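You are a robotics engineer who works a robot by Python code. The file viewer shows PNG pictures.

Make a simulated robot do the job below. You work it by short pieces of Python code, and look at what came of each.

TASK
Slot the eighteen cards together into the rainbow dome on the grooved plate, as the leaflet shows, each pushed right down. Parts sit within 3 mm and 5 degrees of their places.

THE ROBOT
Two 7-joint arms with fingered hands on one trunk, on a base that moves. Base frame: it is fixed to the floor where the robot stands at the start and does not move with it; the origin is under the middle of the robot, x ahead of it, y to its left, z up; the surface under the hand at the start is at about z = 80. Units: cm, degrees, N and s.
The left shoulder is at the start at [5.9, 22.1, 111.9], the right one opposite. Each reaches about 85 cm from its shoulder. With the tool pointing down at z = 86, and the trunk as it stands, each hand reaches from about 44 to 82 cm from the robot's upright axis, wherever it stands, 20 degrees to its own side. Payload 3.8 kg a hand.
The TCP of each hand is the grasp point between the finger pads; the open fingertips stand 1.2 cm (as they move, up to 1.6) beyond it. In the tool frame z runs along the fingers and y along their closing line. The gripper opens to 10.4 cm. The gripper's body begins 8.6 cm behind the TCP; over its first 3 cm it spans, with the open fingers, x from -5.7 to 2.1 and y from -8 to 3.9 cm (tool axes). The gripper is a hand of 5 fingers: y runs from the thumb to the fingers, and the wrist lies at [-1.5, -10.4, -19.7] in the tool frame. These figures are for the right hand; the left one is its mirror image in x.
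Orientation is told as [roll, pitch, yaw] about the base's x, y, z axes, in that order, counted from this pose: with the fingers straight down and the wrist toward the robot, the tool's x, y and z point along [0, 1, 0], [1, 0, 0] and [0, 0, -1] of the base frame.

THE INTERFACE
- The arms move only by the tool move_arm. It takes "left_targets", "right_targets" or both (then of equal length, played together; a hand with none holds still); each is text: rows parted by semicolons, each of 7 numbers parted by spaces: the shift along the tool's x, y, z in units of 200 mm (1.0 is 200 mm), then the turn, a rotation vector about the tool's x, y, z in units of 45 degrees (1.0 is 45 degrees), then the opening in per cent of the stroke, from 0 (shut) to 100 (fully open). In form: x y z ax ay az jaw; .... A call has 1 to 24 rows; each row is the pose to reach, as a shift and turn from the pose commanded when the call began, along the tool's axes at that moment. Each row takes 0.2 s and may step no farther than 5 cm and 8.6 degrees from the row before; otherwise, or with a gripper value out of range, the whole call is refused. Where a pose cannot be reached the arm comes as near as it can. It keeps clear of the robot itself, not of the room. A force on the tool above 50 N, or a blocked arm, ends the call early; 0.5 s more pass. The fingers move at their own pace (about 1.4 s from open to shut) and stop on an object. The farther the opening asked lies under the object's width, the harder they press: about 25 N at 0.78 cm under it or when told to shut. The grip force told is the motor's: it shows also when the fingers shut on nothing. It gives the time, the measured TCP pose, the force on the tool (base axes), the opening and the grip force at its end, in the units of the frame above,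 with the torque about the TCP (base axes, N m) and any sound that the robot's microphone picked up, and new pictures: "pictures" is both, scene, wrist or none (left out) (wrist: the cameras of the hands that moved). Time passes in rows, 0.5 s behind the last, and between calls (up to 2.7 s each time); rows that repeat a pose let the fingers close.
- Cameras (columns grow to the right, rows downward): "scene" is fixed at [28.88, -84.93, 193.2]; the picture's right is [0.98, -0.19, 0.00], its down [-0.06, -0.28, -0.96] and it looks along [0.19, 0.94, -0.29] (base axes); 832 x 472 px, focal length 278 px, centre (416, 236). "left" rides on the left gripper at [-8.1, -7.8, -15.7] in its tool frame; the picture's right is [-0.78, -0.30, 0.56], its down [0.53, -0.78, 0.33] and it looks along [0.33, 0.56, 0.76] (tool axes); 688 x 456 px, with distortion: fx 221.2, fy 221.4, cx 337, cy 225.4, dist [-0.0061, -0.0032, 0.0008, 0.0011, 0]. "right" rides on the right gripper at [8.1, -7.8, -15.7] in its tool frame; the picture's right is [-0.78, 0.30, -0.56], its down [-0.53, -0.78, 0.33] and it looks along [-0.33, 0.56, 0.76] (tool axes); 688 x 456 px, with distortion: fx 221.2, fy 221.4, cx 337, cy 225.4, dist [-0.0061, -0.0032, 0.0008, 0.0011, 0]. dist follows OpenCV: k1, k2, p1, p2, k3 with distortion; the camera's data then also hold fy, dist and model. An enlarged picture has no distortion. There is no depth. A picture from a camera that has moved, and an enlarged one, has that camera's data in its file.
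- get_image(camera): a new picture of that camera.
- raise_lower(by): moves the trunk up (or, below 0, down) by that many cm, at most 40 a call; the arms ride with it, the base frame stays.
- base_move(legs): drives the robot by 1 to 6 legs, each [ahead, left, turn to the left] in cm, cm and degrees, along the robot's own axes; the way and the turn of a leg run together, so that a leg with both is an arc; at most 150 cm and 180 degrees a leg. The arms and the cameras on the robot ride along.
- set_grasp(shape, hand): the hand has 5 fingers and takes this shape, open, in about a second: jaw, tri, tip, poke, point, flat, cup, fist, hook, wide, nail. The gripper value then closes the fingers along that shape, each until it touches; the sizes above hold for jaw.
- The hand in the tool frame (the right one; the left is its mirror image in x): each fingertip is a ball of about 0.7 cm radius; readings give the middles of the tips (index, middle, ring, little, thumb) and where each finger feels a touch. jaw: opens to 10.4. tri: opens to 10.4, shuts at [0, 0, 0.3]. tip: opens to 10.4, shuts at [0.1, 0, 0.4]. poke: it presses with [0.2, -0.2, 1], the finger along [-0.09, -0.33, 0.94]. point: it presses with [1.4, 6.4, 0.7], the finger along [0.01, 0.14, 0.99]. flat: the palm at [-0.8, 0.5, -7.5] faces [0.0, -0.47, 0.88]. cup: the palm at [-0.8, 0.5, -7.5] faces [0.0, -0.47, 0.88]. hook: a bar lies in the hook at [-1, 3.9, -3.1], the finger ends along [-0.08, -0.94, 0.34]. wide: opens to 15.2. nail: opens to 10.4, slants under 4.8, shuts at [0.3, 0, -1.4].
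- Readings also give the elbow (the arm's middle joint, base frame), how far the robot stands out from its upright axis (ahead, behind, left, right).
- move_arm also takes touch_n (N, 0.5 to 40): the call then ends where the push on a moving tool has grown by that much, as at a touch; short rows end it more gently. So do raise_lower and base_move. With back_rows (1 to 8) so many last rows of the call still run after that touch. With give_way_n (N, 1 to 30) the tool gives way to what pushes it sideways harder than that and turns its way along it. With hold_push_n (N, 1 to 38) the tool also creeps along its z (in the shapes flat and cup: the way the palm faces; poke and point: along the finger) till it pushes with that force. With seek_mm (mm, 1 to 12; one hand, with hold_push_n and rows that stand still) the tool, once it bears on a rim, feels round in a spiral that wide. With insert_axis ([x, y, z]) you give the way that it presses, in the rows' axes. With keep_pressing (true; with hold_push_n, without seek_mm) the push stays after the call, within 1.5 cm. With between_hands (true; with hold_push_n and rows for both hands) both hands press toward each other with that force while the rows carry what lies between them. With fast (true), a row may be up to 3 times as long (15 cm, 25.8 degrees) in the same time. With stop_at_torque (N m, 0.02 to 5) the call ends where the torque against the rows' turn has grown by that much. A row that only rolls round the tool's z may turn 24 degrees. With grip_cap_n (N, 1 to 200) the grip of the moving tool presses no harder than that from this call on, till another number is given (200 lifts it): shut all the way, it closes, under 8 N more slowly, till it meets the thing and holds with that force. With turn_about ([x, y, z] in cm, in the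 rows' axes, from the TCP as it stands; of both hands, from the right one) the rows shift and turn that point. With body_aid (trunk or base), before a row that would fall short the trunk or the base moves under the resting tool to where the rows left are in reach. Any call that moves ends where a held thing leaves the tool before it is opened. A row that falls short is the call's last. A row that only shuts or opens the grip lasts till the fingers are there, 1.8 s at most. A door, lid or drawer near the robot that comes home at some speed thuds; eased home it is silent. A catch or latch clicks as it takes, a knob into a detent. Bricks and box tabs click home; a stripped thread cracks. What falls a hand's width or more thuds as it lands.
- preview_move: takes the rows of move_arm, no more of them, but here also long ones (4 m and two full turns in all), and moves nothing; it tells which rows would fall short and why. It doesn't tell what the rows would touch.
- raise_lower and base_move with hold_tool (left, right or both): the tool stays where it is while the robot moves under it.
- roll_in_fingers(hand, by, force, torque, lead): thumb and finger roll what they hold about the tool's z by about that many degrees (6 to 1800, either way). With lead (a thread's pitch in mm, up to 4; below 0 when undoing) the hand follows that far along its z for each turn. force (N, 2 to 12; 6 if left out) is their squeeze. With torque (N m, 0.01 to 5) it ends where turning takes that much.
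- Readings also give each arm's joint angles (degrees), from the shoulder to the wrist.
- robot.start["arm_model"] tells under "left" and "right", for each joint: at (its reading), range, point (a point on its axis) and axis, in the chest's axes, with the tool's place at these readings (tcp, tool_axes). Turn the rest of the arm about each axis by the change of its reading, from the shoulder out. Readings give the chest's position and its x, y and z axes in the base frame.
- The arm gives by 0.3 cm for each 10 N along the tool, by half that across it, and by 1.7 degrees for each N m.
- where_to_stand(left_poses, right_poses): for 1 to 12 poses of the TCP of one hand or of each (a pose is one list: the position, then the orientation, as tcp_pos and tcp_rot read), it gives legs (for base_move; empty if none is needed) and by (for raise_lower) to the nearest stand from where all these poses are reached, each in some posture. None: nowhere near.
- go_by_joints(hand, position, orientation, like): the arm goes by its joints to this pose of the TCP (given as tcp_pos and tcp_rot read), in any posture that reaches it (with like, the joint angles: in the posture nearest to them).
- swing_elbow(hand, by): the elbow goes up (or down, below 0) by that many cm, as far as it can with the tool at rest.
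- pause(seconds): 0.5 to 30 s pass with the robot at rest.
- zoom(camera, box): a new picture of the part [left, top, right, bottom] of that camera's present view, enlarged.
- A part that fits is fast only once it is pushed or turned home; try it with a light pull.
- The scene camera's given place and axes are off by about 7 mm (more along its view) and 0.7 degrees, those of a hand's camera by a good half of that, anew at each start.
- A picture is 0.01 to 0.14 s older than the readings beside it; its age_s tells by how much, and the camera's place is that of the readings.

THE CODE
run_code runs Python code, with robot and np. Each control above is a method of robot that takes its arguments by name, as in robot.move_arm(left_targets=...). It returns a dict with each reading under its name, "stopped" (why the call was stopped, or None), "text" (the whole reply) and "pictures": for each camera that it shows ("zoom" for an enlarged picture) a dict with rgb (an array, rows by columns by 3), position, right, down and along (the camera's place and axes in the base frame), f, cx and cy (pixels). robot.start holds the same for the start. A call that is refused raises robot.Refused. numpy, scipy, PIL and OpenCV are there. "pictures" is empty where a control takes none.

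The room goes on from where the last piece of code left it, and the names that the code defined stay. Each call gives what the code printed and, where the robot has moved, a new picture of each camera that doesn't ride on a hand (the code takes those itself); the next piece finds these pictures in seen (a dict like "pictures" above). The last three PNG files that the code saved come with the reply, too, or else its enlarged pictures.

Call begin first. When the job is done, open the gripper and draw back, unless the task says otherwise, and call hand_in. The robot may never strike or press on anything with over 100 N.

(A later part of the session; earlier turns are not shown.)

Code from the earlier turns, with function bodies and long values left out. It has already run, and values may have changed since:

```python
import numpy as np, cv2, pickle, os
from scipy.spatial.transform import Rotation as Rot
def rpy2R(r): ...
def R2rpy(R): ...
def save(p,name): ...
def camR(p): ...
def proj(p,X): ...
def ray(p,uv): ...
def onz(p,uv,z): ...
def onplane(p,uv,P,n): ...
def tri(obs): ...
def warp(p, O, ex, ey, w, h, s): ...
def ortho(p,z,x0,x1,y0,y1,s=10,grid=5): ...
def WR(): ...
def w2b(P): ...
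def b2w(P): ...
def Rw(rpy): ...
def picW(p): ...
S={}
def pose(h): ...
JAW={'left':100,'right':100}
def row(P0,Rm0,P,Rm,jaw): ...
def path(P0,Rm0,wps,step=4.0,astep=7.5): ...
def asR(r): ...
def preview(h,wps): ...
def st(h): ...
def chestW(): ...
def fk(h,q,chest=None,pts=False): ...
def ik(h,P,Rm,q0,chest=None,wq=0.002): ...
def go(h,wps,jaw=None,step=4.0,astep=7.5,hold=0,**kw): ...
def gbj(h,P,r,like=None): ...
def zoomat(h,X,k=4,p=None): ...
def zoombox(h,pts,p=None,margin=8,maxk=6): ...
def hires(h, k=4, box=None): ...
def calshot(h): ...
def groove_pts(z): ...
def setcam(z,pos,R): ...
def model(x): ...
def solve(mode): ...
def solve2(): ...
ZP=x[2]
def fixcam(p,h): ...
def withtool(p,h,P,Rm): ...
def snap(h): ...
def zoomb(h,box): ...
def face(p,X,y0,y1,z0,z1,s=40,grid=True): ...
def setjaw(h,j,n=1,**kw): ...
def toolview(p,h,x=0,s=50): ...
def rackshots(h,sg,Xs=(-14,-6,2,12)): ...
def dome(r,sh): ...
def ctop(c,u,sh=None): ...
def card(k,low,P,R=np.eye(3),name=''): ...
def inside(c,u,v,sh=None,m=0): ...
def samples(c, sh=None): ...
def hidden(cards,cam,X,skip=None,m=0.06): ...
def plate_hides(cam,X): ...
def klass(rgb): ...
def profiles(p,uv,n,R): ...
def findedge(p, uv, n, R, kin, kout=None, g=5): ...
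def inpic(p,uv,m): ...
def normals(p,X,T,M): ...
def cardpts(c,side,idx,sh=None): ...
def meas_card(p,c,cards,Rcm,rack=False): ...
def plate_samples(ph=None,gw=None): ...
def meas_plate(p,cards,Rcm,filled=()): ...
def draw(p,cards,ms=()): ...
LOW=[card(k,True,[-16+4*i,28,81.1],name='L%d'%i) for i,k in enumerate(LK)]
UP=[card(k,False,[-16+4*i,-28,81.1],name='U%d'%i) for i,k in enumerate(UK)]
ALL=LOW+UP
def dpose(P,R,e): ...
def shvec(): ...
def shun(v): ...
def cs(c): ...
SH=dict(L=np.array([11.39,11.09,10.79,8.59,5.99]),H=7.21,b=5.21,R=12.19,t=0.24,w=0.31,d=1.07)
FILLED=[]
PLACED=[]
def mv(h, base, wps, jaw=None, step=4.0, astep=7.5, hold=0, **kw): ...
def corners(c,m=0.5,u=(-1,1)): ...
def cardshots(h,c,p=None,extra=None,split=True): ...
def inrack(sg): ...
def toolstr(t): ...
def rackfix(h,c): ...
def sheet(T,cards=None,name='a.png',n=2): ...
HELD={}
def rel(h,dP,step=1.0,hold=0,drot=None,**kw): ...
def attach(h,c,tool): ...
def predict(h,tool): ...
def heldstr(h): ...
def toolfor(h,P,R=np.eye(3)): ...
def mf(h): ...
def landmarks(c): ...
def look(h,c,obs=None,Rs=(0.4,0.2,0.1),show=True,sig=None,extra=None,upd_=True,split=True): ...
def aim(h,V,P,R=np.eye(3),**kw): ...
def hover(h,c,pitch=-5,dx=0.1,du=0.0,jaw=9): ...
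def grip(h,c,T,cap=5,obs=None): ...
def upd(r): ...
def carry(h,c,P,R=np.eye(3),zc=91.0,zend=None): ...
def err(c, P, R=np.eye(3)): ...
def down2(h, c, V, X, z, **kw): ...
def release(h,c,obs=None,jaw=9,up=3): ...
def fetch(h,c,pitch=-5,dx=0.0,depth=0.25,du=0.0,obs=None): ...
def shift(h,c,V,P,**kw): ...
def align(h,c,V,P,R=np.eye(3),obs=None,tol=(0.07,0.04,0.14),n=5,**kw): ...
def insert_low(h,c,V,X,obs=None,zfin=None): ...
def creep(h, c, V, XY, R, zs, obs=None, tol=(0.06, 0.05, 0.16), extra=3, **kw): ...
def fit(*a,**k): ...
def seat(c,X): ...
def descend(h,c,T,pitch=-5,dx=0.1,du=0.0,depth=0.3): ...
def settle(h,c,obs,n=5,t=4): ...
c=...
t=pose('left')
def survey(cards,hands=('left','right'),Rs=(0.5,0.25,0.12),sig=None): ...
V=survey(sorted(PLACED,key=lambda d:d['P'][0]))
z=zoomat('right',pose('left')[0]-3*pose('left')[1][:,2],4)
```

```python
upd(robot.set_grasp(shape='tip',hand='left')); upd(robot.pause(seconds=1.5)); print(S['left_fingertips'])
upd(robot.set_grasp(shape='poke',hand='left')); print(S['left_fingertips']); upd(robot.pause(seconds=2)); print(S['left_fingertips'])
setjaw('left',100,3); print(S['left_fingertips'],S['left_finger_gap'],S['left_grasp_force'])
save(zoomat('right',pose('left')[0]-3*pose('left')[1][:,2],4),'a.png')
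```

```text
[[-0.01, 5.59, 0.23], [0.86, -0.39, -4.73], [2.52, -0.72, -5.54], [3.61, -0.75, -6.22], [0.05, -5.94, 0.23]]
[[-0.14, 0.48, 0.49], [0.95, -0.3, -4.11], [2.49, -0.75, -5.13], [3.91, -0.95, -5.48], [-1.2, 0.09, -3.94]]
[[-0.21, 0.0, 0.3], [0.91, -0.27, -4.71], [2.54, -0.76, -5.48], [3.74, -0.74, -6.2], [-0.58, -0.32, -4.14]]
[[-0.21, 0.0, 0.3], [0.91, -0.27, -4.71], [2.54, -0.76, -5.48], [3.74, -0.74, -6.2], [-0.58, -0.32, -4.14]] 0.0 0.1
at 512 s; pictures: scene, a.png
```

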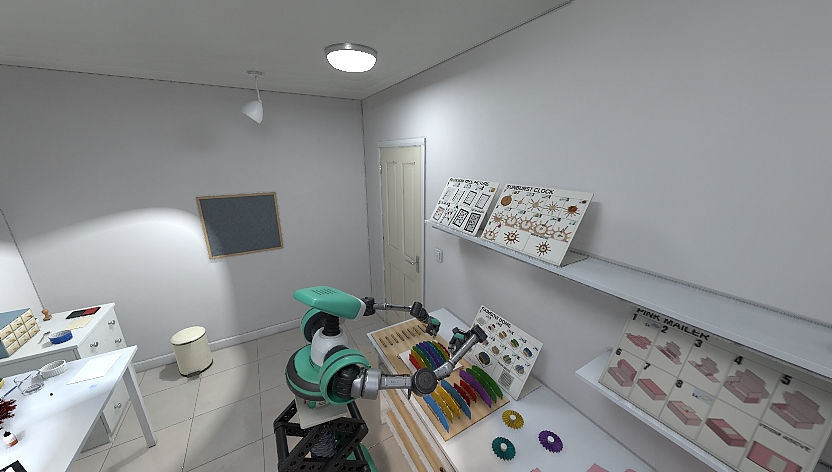

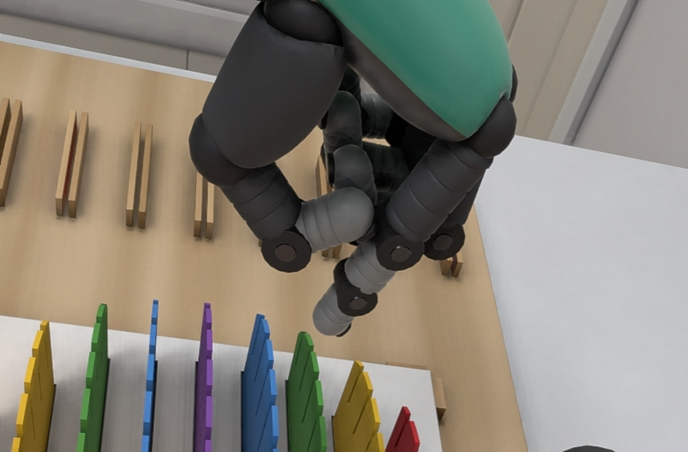

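```python
lib17=r'''
TIP={'left':np.array([-0.21,-0.05,0.3]),'right':np.array([0.21,-0.05,0.3])}
def selffix(h,pts=None):
    p=snap(h); T=[zoombox(h,[[x_,y_,z_] for x_ in(-13.2,13.2) for y_ in(-13.2,13.2) for z_ in(ZP,)],p)]
    P=pose(h)[0]; T.append(zoombox(h,[[P[0]+x_,P[1]+y_,86] for x_ in(-8,8) for y_ in(-9,9)],p))
    fit([T],[],known=PLACED,Rs=(0.3,0.12),filled=FILLED); return T
def tipto(h,T,pts,rpy,**kw):
    Rm=rpy2R(rpy); kw.setdefault('hold',2)
    return mv(h,T[0]['tool'],[(np.array(P,float)-Rm@TIP[h],Rm) for P in pts],**kw)
def tipat(h,T): return T[0]['tool'][0]+T[0]['tool'][1]@TIP[h]
'''
open('lib17.py','w').write(lib17); exec(lib17)
rp=[0,-8,0]
go('left',[([8.7,1.4,91.5],rp)],hold=1); T=selffix('left'); print(tipat('left',T))
tipto('left',T,[[8.7,1.2,90],[8.7,1.2,88.45]],rp,step=0.5,touch_n=2); T=selffix('left'); print(tipat('left',T),S.get('left_touch'))
tipto('left',T,[[7.97,1.2,88.45]],rp,step=0.06,touch_n=2); T=selffix('left'); print(tipat('left',T),S.get('left_touch'),mf('left'))
z=zoomat('right',tipat('left',T),5)
tipto('left',T,[[8.4,1.2,88.5],[8.4,1.2,91.5]],rp,step=0.4)
V=survey([LOW[6],LOW[4],LOW[0]]); save(z,'b.png')
```

```text
[ 8.816  1.132 91.403]
[ 8.651  1.109 88.225] None
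[ 7.795  1.128 88.498] None [ 0.01 -0.13  0.65]
  L6 yellow P[ 7.25 -0.03 81.45] rot[-0.15 -0.34  0.18] n 404 med 0.22 sd [0.02 0.01 0.04 0.17 0.28 0.08]
  L4 blue P[ 2.39 -0.04 81.45] rot[-0.21  2.15 -0.04] n 621 med 0.24 sd [0.01 0.01 0.03 0.1  0.11 0.02]
  L0 green P[ 4.79 -0.01 81.41] rot[-0.22 -0.13 -0.06] n 523 med 0.12 sd [0.01 0.01 0.03 0.13 0.12 0.03]
at 521 s; pictures: scene, a.png, b.png
```

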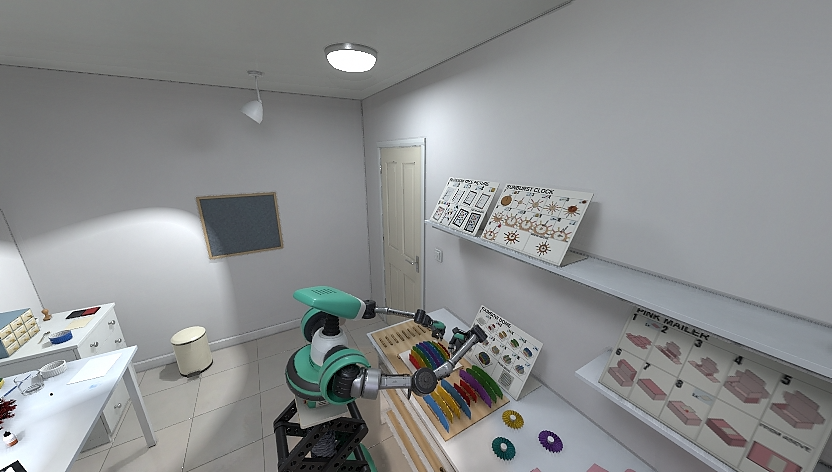

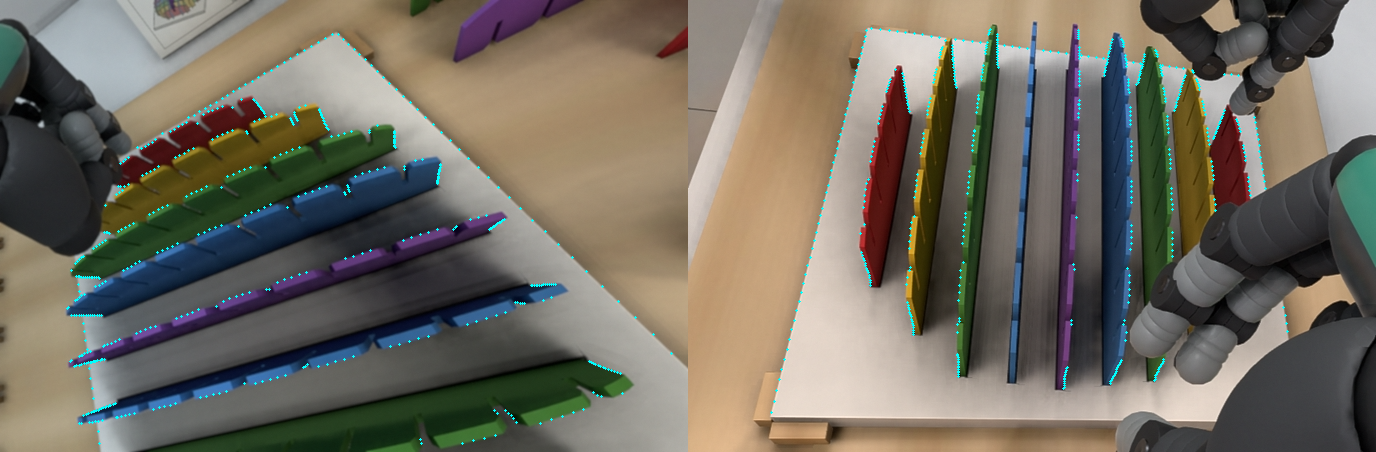

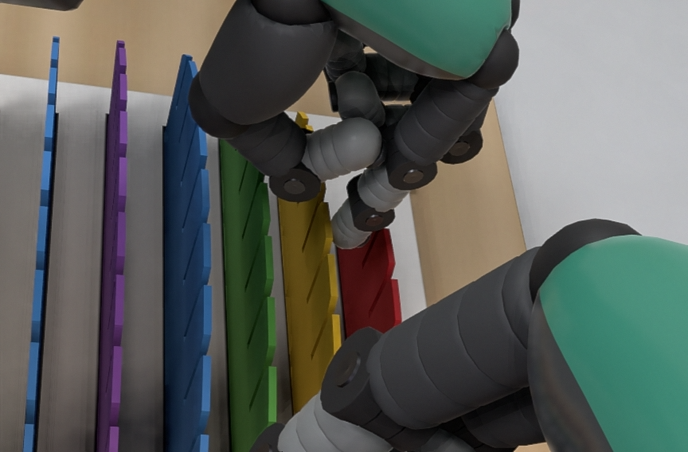

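```python
ZB=81.42; seat(LOW[6],7.2); seat(LOW[0],4.8)
go('left',[([3.8,1.4,91.6],rp)],hold=1); T=selffix('left'); print(tipat('left',T))
tipto('left',T,[[3.75,1.2,90.6]],rp,step=0.3,touch_n=2); T=selffix('left'); print(tipat('left',T),S.get('left_touch'))
tipto('left',T,[[3.75,1.2,89.55]],rp,step=0.3,touch_n=2); T=selffix('left'); print(tipat('left',T),S.get('left_touch'))
tipto('left',T,[[3.17,1.2,89.5]],rp,step=0.06,touch_n=2); T=selffix('left'); print(tipat('left',T),S.get('left_touch'),mf('left'))
z=zoomat('right',tipat('left',T),5)
tipto('left',T,[[3.45,1.2,89.7],[3.5,1.2,92.5]],rp,step=0.4)
V=survey([LOW[6],LOW[4],LOW[0],LOW[8]]); save(z,'b.png')
```

```text
[ 3.836  1.183 91.386]
[ 3.802  1.096 90.585] None
[ 3.736  1.313 89.643] None
[ 3.084  1.078 89.474] None [-0.1  -0.21  0.31]
  L6 yellow P[ 7.26 -0.03 81.48] rot[-0.28 -0.56  0.18] n 328 med 0.26 sd [0.03 0.02 0.03 0.22 0.3  0.12]
  L4 blue P[ 2.42 -0.02 81.57] rot[-0.1  -0.47 -0.03] n 501 med 0.24 sd [0.01 0.01 0.03 0.13 0.11 0.03]
  L0 green P[ 4.79  0.01 81.46] rot[-0.1  -0.23 -0.06] n 434 med 0.15 sd [0.01 0.01 0.03 0.13 0.14 0.04]
  L8 purple P[ 0.03 -0.02 81.47] rot[-0.16 -0.22 -0.02] n 489 med 0.31 sd [0.01 0.01 0.03 0.12 0.11 0.03]
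at 530 s; pictures: scene, a.png, b.png
```

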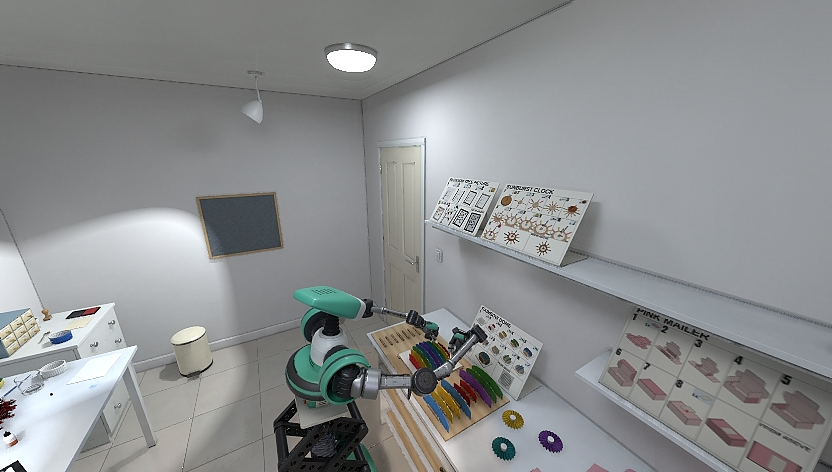

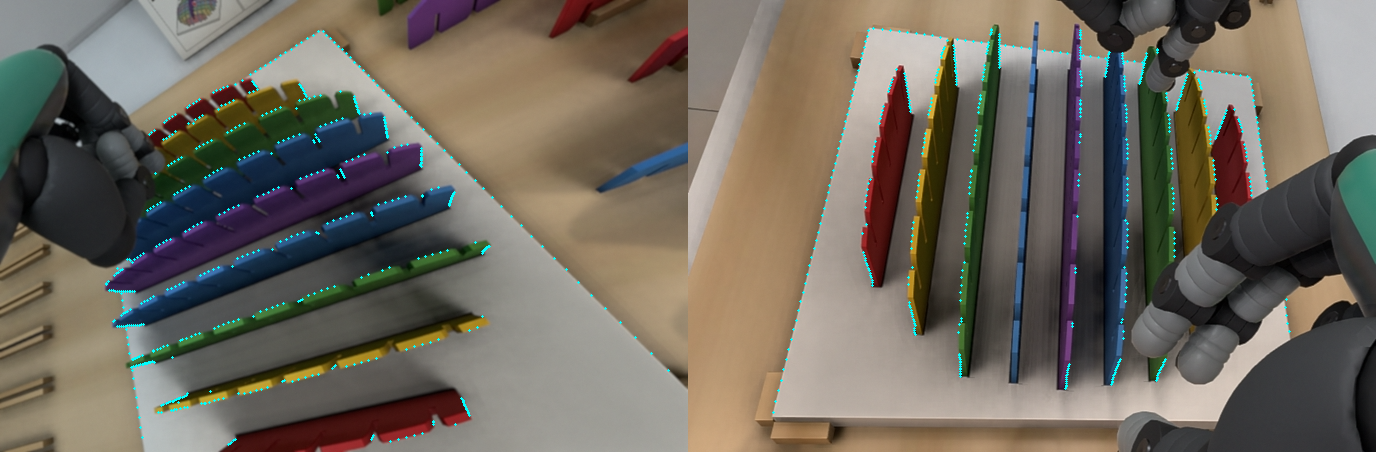

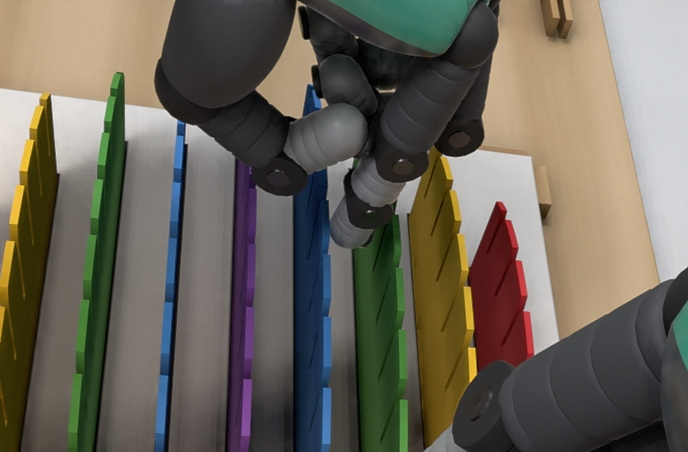

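```python
for d in PLACED: seat(d,round(d['P'][0]/2.4)*2.4)
go('left',[([2,6,98],[0,-5,0]),([-5,22,98],[-5,0,-45])]); print(st('left'),snap('left')['position'])
go('right',[([0,-26,97],[0,0,0])]); print(st('right'),S['right_shape'])
c=UP[4]
T=hover('right',c,pitch=0,dx=0.1)
T,stp=descend('right',c,T,pitch=0,dx=0.1,depth=0.2)
sheet(T+[zoomat('left',[0,-28,87],6)],[]); print(S['right_fingertips'])
```

```text
l P[-5.01 22.03 97.93] rpy[ -4.7  -0.4 -45. ] F[-0.2  0.4  0.6] M[ 0.05  0.02 -0.01] gap 0.00 gf 0.0 q[ 80  66 -58 104  95 -69  -8] stop=None [-15.303  22.604 113.959]
r P[ -0.18 -26.1   96.94] rpy[ 0.2 -0.2 -0.3] F[-0.1 -0.9 -0.5] M[ 0.04  0.02 -0.01] gap 1.46 gf 0.0 q[ 73  59 -50 107  58 -81  39] stop=None tri
tool P[  0.04 -27.99  91.27] rpy[-0.14  0.05  0.25]
tool P[  0.02 -27.78  88.1 ] rpy[ 0.31 -0.08 -0.19]
r P[  0.02 -28.06  86.18] rpy[-0.1  0.2 -0.2] F[-0.1 -0.6  0.3] M[0.01 0.01 0.01] gap 1.08 gf 0.1 q[ 62  62 -54 104  51 -66  40] stop=None [-0.05  0.03 -0.19] None
tool P[  0.11 -28.02  86.03] rpy[-0.13  0.26 -0.2 ]
tool P[  0.06 -27.97  86.24] rpy[-0.13  0.2  -0.2 ]
tool P[  0.16 -28.02  86.18] rpy[-0.1   0.21 -0.21]
[[0.88, 1.24, 0.48], [-0.84, 1.3, 0.38], [-2.47, -0.69, -5.57], [-3.61, -0.72, -6.2], [-0.05, -1.28, 0.37]]
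at 543 s; pictures: scene, a.png
```

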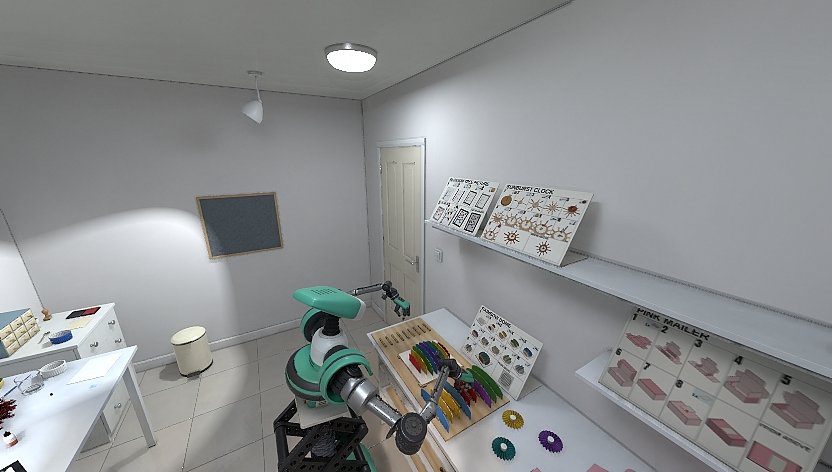

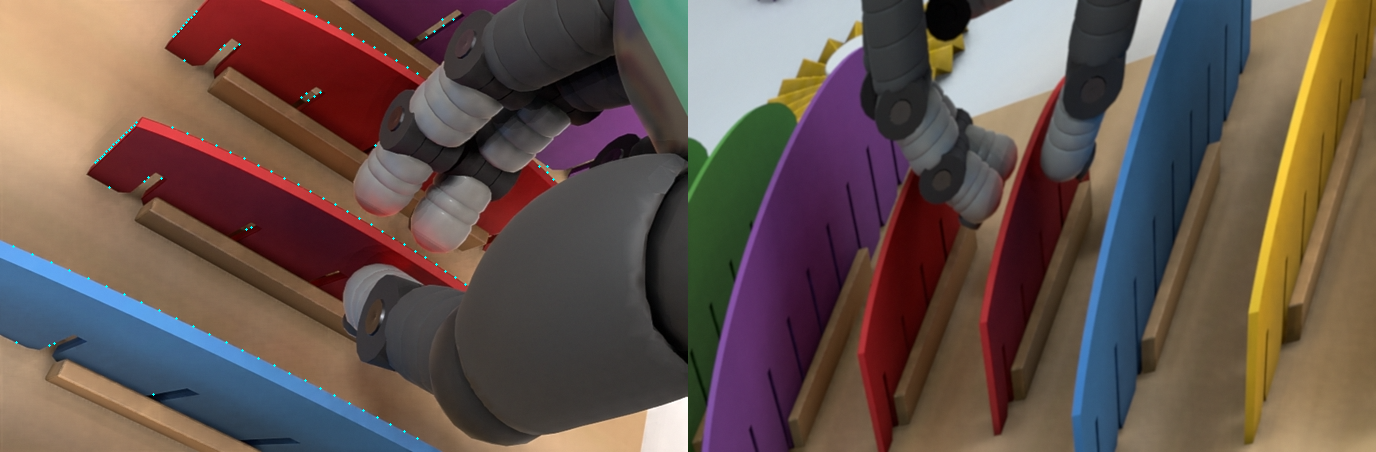

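```python
V=grip('right',c,T,5,'left')
```

```text
r P[  0.05 -28.19  86.24] rpy[-0.2  0.2 -0.2] F[ 0.2 -0.5  0.2] M[-0.02  0.01  0.04] gap 0.01 gf 5.1 q[ 62  62 -54 104  51 -66  40] stop=None [ 0.1  -0.08  0.14] [[0.89, 0.57, 0.48], [-0.97, 0.59, 0.43], [-2.58, -0.72, -6.2], [-3.6, -0.83, -6.77], [0.0, -0.8, 0.31]] [[0.88, -0.02, 0.37], [-0.82, -0.03, 0.48], None, None, [0.0, -0.19, 0.38]]
r P[  0.01 -27.99  88.17] rpy[-0.1  0.2 -0.2] F[-0.8  0.9 -0.5] M[ 0.03  0.01 -0.01] gap 0.09 gf 5.0 q[ 64  62 -53 105  52 -69  40] stop=None [-0.04  0.36 -0.14]
  U4 red P[ -0.1  -27.95  83.13] rot[-0.17  1.86 -4.28] n 118 med 0.17 sd [0.01 0.01 0.03 0.25 0.2  0.09]
in hand p[ 0.02 -0.22  5.03] rot[-0.03  1.69 -4.09]
at 547 s; pictures: scene, a.png
```

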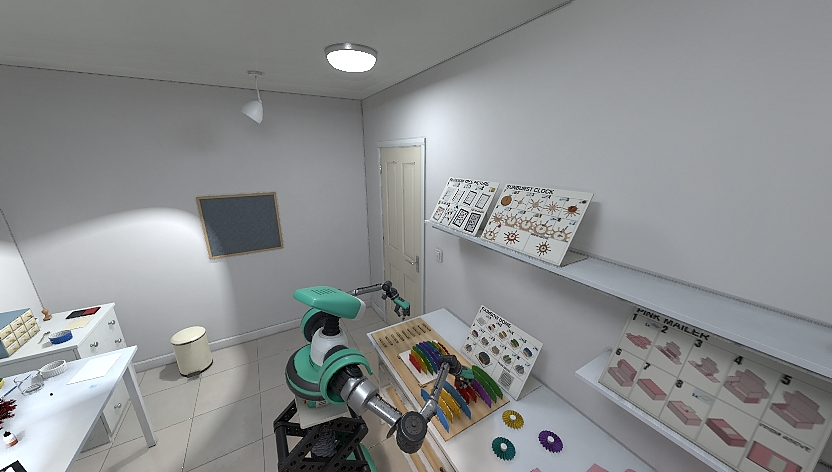

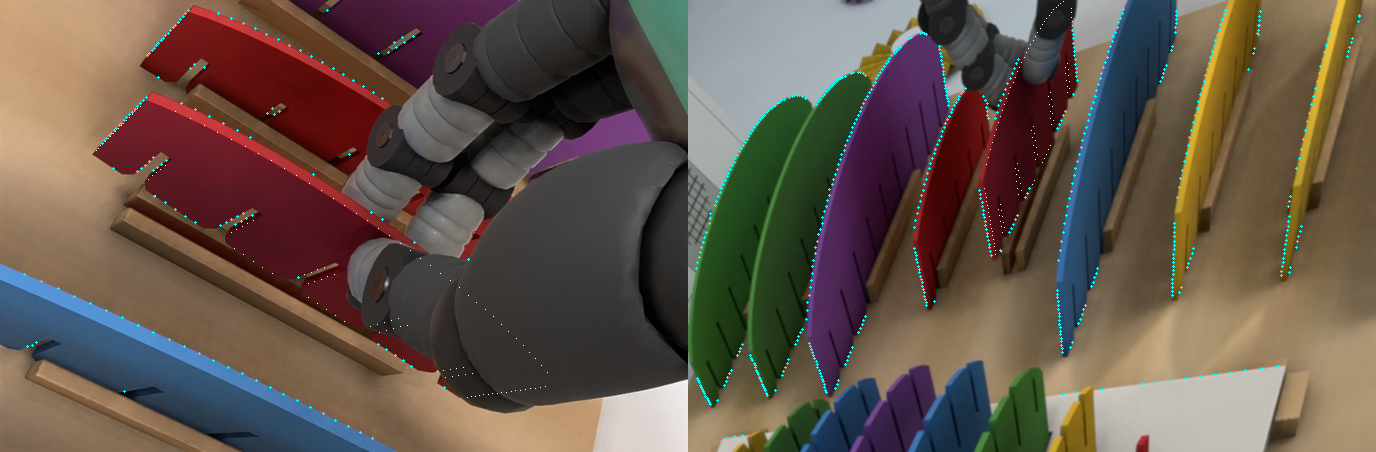

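```python
lib18=r'''
RZ=Rot.from_euler('z',90,degrees=True).as_matrix()
def carry_up(h,c,Y,zc=91.2):
    P0=c['P'].copy(); go(h,[toolfor(h,[P0[0],P0[1],zc])],step=2.0)
    a=toolfor(h,[0,-22,zc]); b=toolfor(h,[0,min(Y,-10),zc],RZ); b2=toolfor(h,[0,Y,zc],RZ); e=toolfor(h,[0,Y,ZP+1.5],RZ)
    t=preview(h,[a,b,b2,e])
    if 'every row' not in t: print(t.split('\n')[0]); return False
    go(h,[a,b,b2],step=2.5,astep=5); go(h,[b2],hold=2); print(st(h)); return True
def h0(Y): return dome(abs(Y),SH)
'''
open('lib18.py','w').write(lib18); exec(lib18)
Y=9.6
if carry_up('right',c,Y):
    V=look('right',c,'left',Rs=(0.9,0.4,0.15),extra=88.)
    aim('right',V,[0,Y,ZP+h0(Y)+0.5],RZ,step=0.7,touch_n=3); V=look('right',c,'left',Rs=(0.5,0.25,0.12),extra=86.); print(err(c,np.array([0,Y,c['P'][2]]),RZ))
```

```text
r P[ 0.13  9.67 96.3 ] rpy[ 0.1 -2.  94.3] F[ 0.1 -0.5 -0.3] M[-0.01 -0.03 -0.02] gap 0.00 gf 4.9 q[ 88   2 -57  52  90 -82 -50] stop=None
  U4 red P[-0.13  9.53 91.18] rot[ 1.58  0.18 90.37] n 332 med 0.20 sd [0.01 0.01 0.02 0.11 0.15 0.08]
  tool P[ 0.01  9.61 96.3 ] rpy[ 0.1  -1.94 94.32] in hand p[ 0.13 -0.24  5.12] rot[ 1.34  2.11 -3.95]
  U4 red P[ 0.01  9.56 88.36] rot[-0.14 -0.25 89.44] n 343 med 0.17 sd [0.01 0.01 0.02 0.09 0.14 0.07]
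  tool P[-0.    9.59 93.5 ] rpy[-1.55 -1.95 93.88] in hand p[ 0.13 -0.21  5.13] rot[ 1.26  1.81 -4.4 ]
(np.float64(0.09735131793314089), np.float64(0.009578020919734693), np.float64(0.029300770151991173))
at 557 s; pictures: scene, a.png
```

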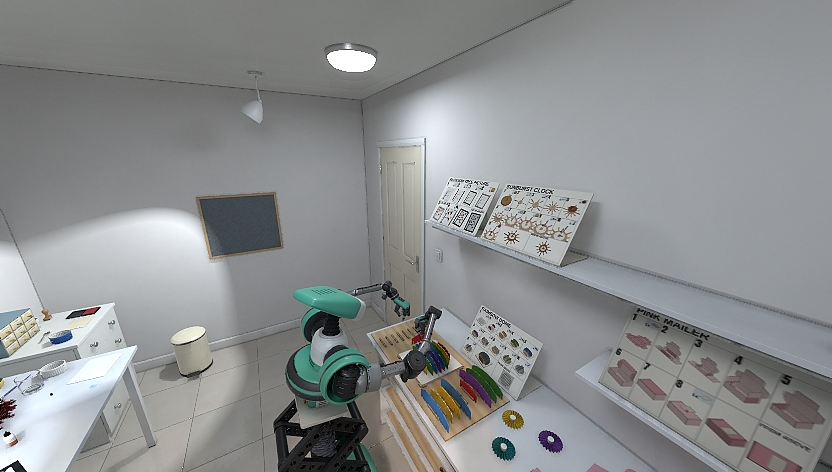

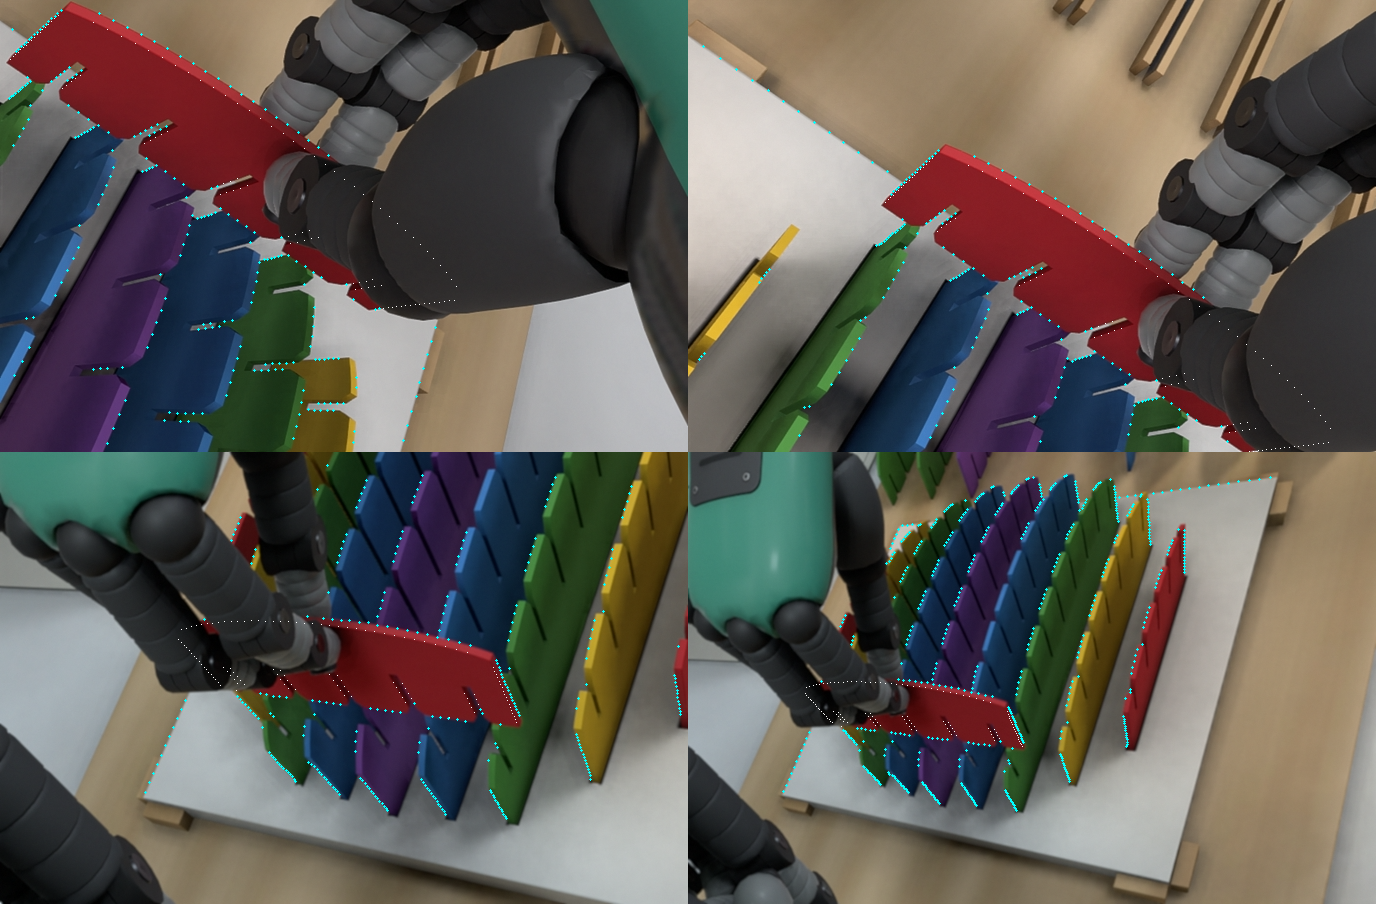

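```python
lib19=r'''
def stage(h,c,V,Y,z,obs,**kw):
    r=shift(h,c,V,[0,Y,z],step=0.15,touch_n=2.5,hold=3); print(st(h)[:130],mf(h),S.get(h+'_touch'))
    V=look(h,c,obs,Rs=(0.4,0.15,0.1),extra=85.,**kw); print('  err',np.round(err(c,np.array([0,Y,z]),RZ),3),'dz %.2f'%(c['P'][2]-z))
    return V,(not r['stopped']) and abs(c['P'][2]-z)<0.25
'''
open('lib19.py','w').write(lib19); exec(lib19)
V,ok=creep('right',c,V,[0,Y],RZ,[ZP+h0(Y)+0.35],'left',tol=(0.1,0.08,0.2),extra=3)
if ok: V,ok=stage('right',c,V,Y,ZP+h0(Y)-1.0,'left')
if ok: V,ok=stage('right',c,V,Y,ZP+h0(Y)/2+0.3,'left')
```

```text
U4 red P[ 0.03  9.7  88.01] rot[-0.28  0.04 89.32] n 339 med 0.19 sd [0.01 0.01 0.02 0.09 0.15 0.07]
  tool P[ 0.03  9.75 93.13] rpy[-1.64 -1.88 94.4 ] in hand p[ 0.15 -0.22  5.12] rot[ 1.19  2.05 -5.02]
  err [0.171 0.032 0.059] z 88.01
  U4 red P[ 0.1   9.66 88.05] rot[-0.2   0.05 89.76] n 340 med 0.19 sd [0.01 0.01 0.02 0.09 0.15 0.07]
  tool P[ 0.1   9.71 93.18] rpy[-1.56 -1.89 94.83] in hand p[ 0.15 -0.22  5.12] rot[ 1.18  2.07 -5.02]
  err [0.088 0.098 0.043] z 88.05
  U4 red P[ 0.04  9.58 88.11] rot[-0.22  0.04 89.82] n 342 med 0.19 sd [0.01 0.01 0.02 0.09 0.15 0.07]
  tool P[ 0.04  9.63 93.24] rpy[-1.61 -1.88 94.89] in hand p[ 0.15 -0.22  5.12] rot[ 1.21  2.06 -5.02]
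  err [0.035 0.041 0.047] z 88.11
r P[ 0.11  9.65 91.9 ] rpy[-1.6 -1.9 94.8] F[-0.5 -0.3  0.2] M[0.02 0.   0.02] gap 0.00 gf 5.2 q[ 84   4 -60  55  89 -77 -52] stop [-0.04  0.13 -0.21] [[1.01, 0.1, 0.29], [-0.77, -0.02, 0.28], None, None, [0.0, -0.24, 0.27]]
  U4 red P[ 0.07  9.61 86.75] rot[-0.26  0.04 89.73] n 321 med 0.16 sd [0.01 0.01 0.02 0.1  0.16 0.08]
  tool P[ 0.07  9.66 91.86] rpy[-1.6  -1.88 94.86] in hand p[ 0.14 -0.22  5.11] rot[ 1.16  2.05 -5.08]
  err [0.037 0.075 0.055] dz 0.03
r P[-0.03  9.62 90.44] rpy[-1.6 -1.9 94.8] F[-0.8  0.3 -1. ] M[-0.   -0.01  0.04] gap 0.00 gf 5.0 q[ 82   4 -60  56  88 -76 -53] s [0.25 0.16 0.2 ] [[0.91, 0.21, 0.31], [-0.76, -0.08, 0.34], None, None, [0.04, -0.14, 0.3]]
  U4 red P[-0.15  9.63 85.3 ] rot[-0.26 -1.16 89.84] n 264 med 0.22 sd [0.01 0.01 0.02 0.11 0.21 0.12]
  tool P[-0.15  9.57 90.42] rpy[-1.56 -1.89 94.85] in hand p[ 0.13 -0.11  5.12] rot[ 1.14  0.85 -4.98]
  err [0.042 0.147 0.053] dz -0.11
at 566 s; pictures: scene, a.png
```

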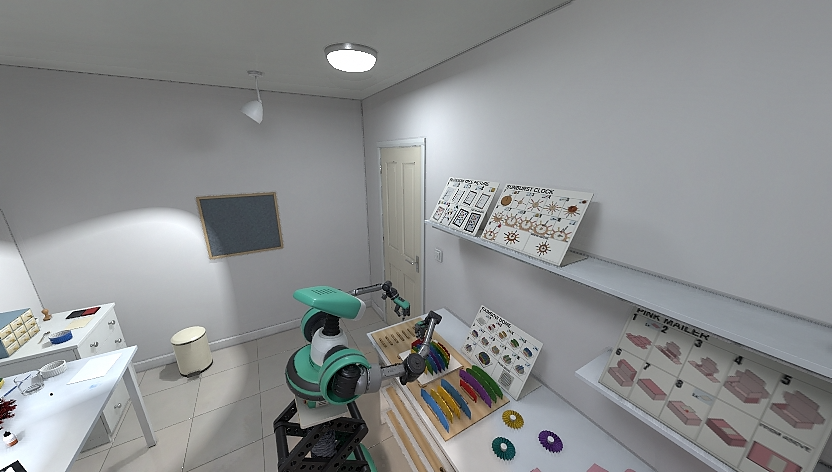

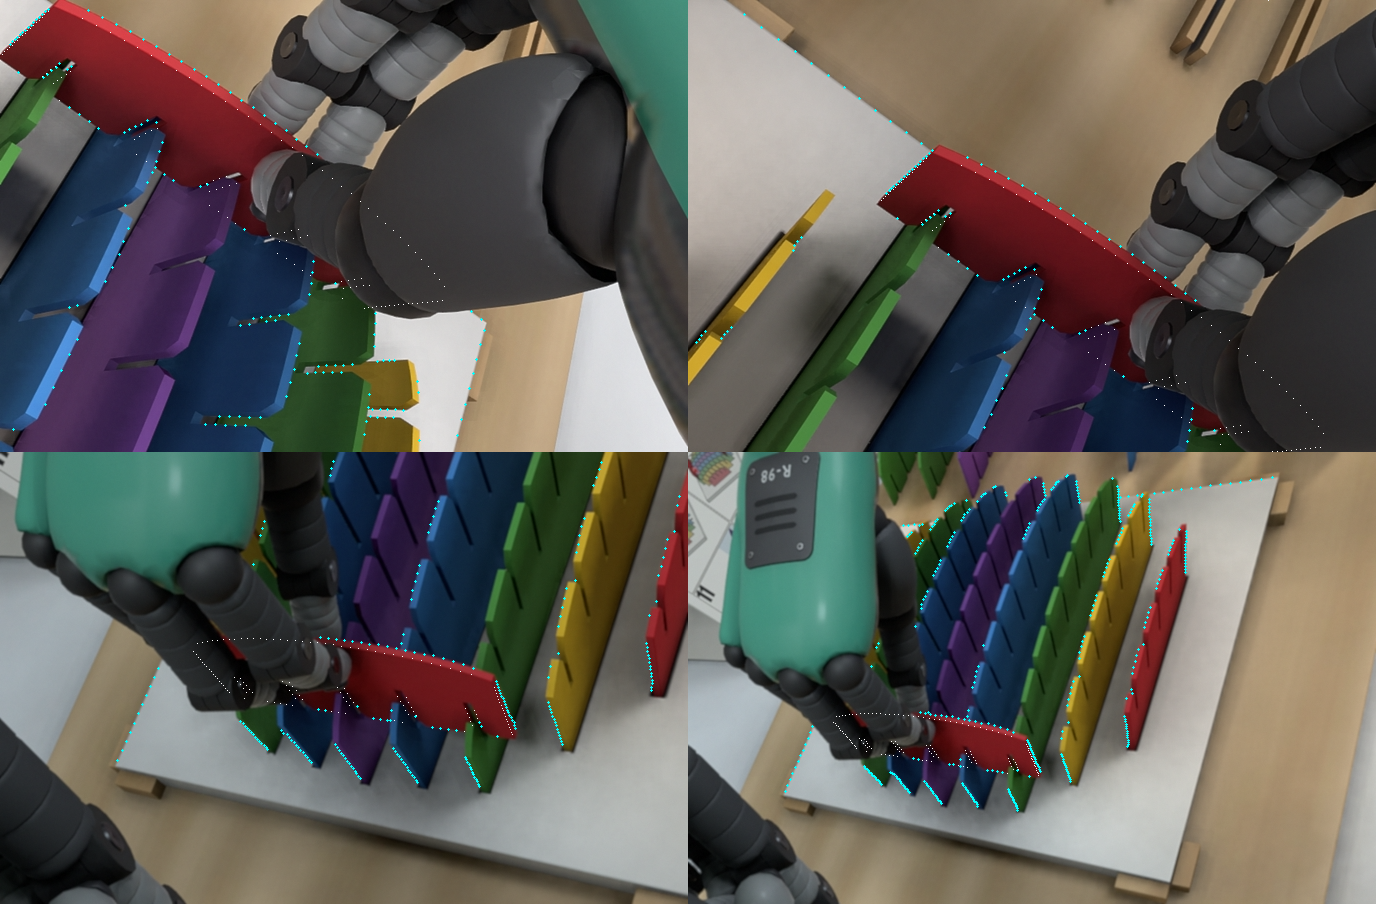

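```python
def recentre(h,c,V,Y,z,obs,n=3):
    for i in range(n):
        if abs(c['P'][0])<0.07: break
        shift(h,c,V,[0,Y,z],step=0.1,hold=2); V=look(h,c,obs,Rs=(0.3,0.1),extra=85.)
    return V
V=recentre('right',c,V,Y,c['P'][2],'left')
V,ok=stage('right',c,V,Y,ZP+2.1,'left'); print(ok)
```

```text
U4 red P[-0.    9.61 85.26] rot[-0.13 -0.43 89.76] n 234 med 0.16 sd [0.01 0.01 0.02 0.11 0.22 0.12]
  tool P[ 0.    9.62 90.38] rpy[-1.6  -1.9  94.88] in hand p[ 0.15 -0.17  5.11] rot[ 1.3   1.6  -5.08]
r P[-0.02  9.64 89.69] rpy[-1.6 -1.9 94.8] F[-0.7  0.6  0. ] M[ 0.03  0.01 -0.01] gap 0.00 gf 4.6 q[ 82   4 -60  55  88 -76 -53] s [-0.05  0.52 -0.25] [[0.98, 0.15, 0.32], [-0.8, -0.04, 0.43], None, None, [-0.02, -0.12, 0.31]]
  U4 red P[-0.02  9.64 84.61] rot[-0.55 -1.28 89.9 ] n 222 med 0.17 sd [0.01 0.01 0.02 0.12 0.2  0.11]
  tool P[-0.05  9.56 89.72] rpy[-1.55 -1.85 94.87] in hand p[ 0.1  -0.1   5.11] rot[ 0.84  0.7  -4.96]
  err [0.048 0.02  0.115] dz 0.00
True
at 568 s; pictures: scene, a.png
```

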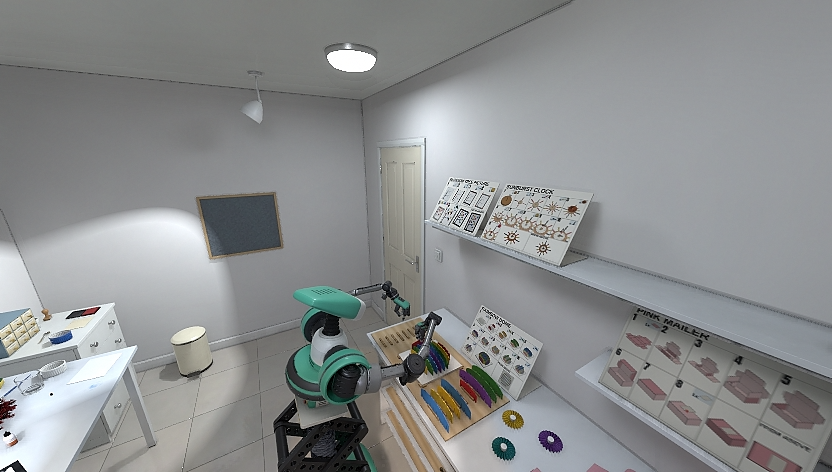

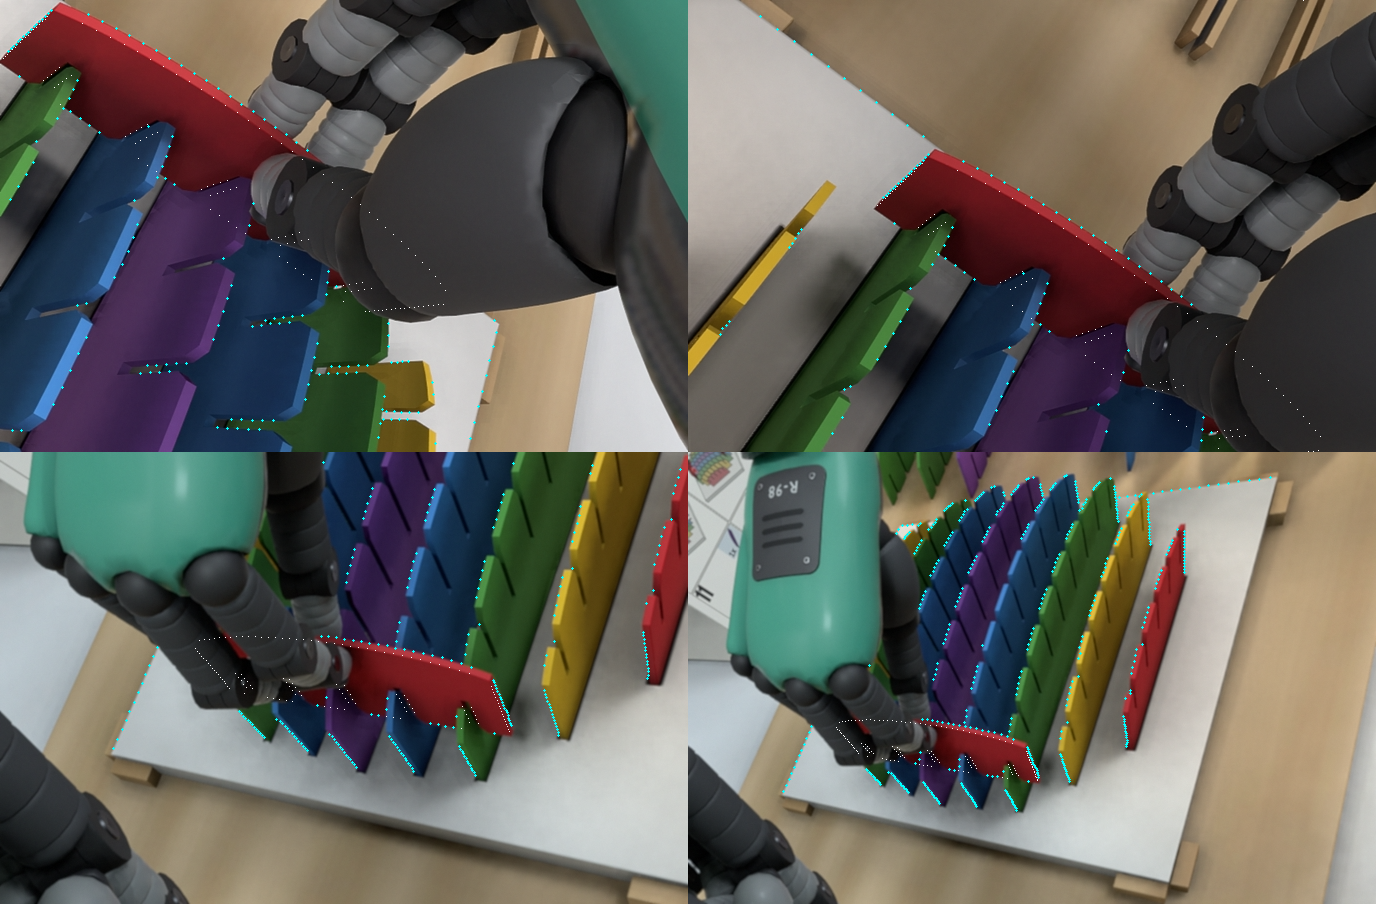

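```python
lib20=r'''
def findz(h,c,obs,Y):
    # try heights, keep the best fit
    p=snap(h); c['P']=np.array([0,Y,ZP+0.8]); c['R']=RZ.copy()
    V=[cardshots(h,c,p,extra=ZP+0.),cardshots(obs,c,extra=ZP+0.,split=False)]
    for v,hh in zip(V,(h,obs)): v.append(zoombox(hh,[[x_,y_,ZP] for x_ in(-13.2,13.2) for y_ in(-13.2,13.2)]))
    c['P']=np.array([0,Y,200.]); fit(V,[],known=landmarks(c),Rs=(0.3,0.12),filled=FILLED)
    best=[]
    for z in np.arange(-0.2,2.7,0.15):
        c['P']=np.array([0,Y,ZP+z]); n=0
        for v in V:
            for q in v[:-1]:
                m=meas_card(q,c,ALL,0.07)
                if m is not None: n+=(m['kind']==2).sum()
        best.append((n,z))
    n,z=max(best); c['P']=np.array([0,Y,ZP+z]); print('  height scan',n,round(z,2))
    fit(V,[c],known=landmarks(c),Rs=(0.4,0.2,0.1),filled=FILLED,sig=[np.array([.08,.08,.5,2,2,.5])])
    sheet(V[0][:-1]+V[1],[c]); return V
def release_up(h,c,Y,obs,jaw=7):
    setjaw(h,jaw,4); print(st(h)[:130],S.get(h+'_touch')); HELD.pop(h)
    rel(h,[0,0,2.0],step=0.5,hold=2)
    return findz(h,c,obs,Y)
'''
open('lib20.py','w').write(lib20); exec(lib20)
V=release_up('right',c,Y,'left')
```

```text
r P[-0.02  9.63 89.69] rpy[-1.6 -1.9 94.8] F[-0.4  0.8 -0.1] M[-0.01 -0.04  0.  ] gap 0.65 gf 0.1 q[ 82   4 -60  55  88 -76 -53] s None
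  height scan 64 -0.05
  U4 red P[ 0.01  9.57 82.47] rot[-0.1   0.52 89.94] n 203 med 0.19 sd [0.01 0.03 0.02 0.31 0.24 0.12]
at 572 s; pictures: scene, a.png
```

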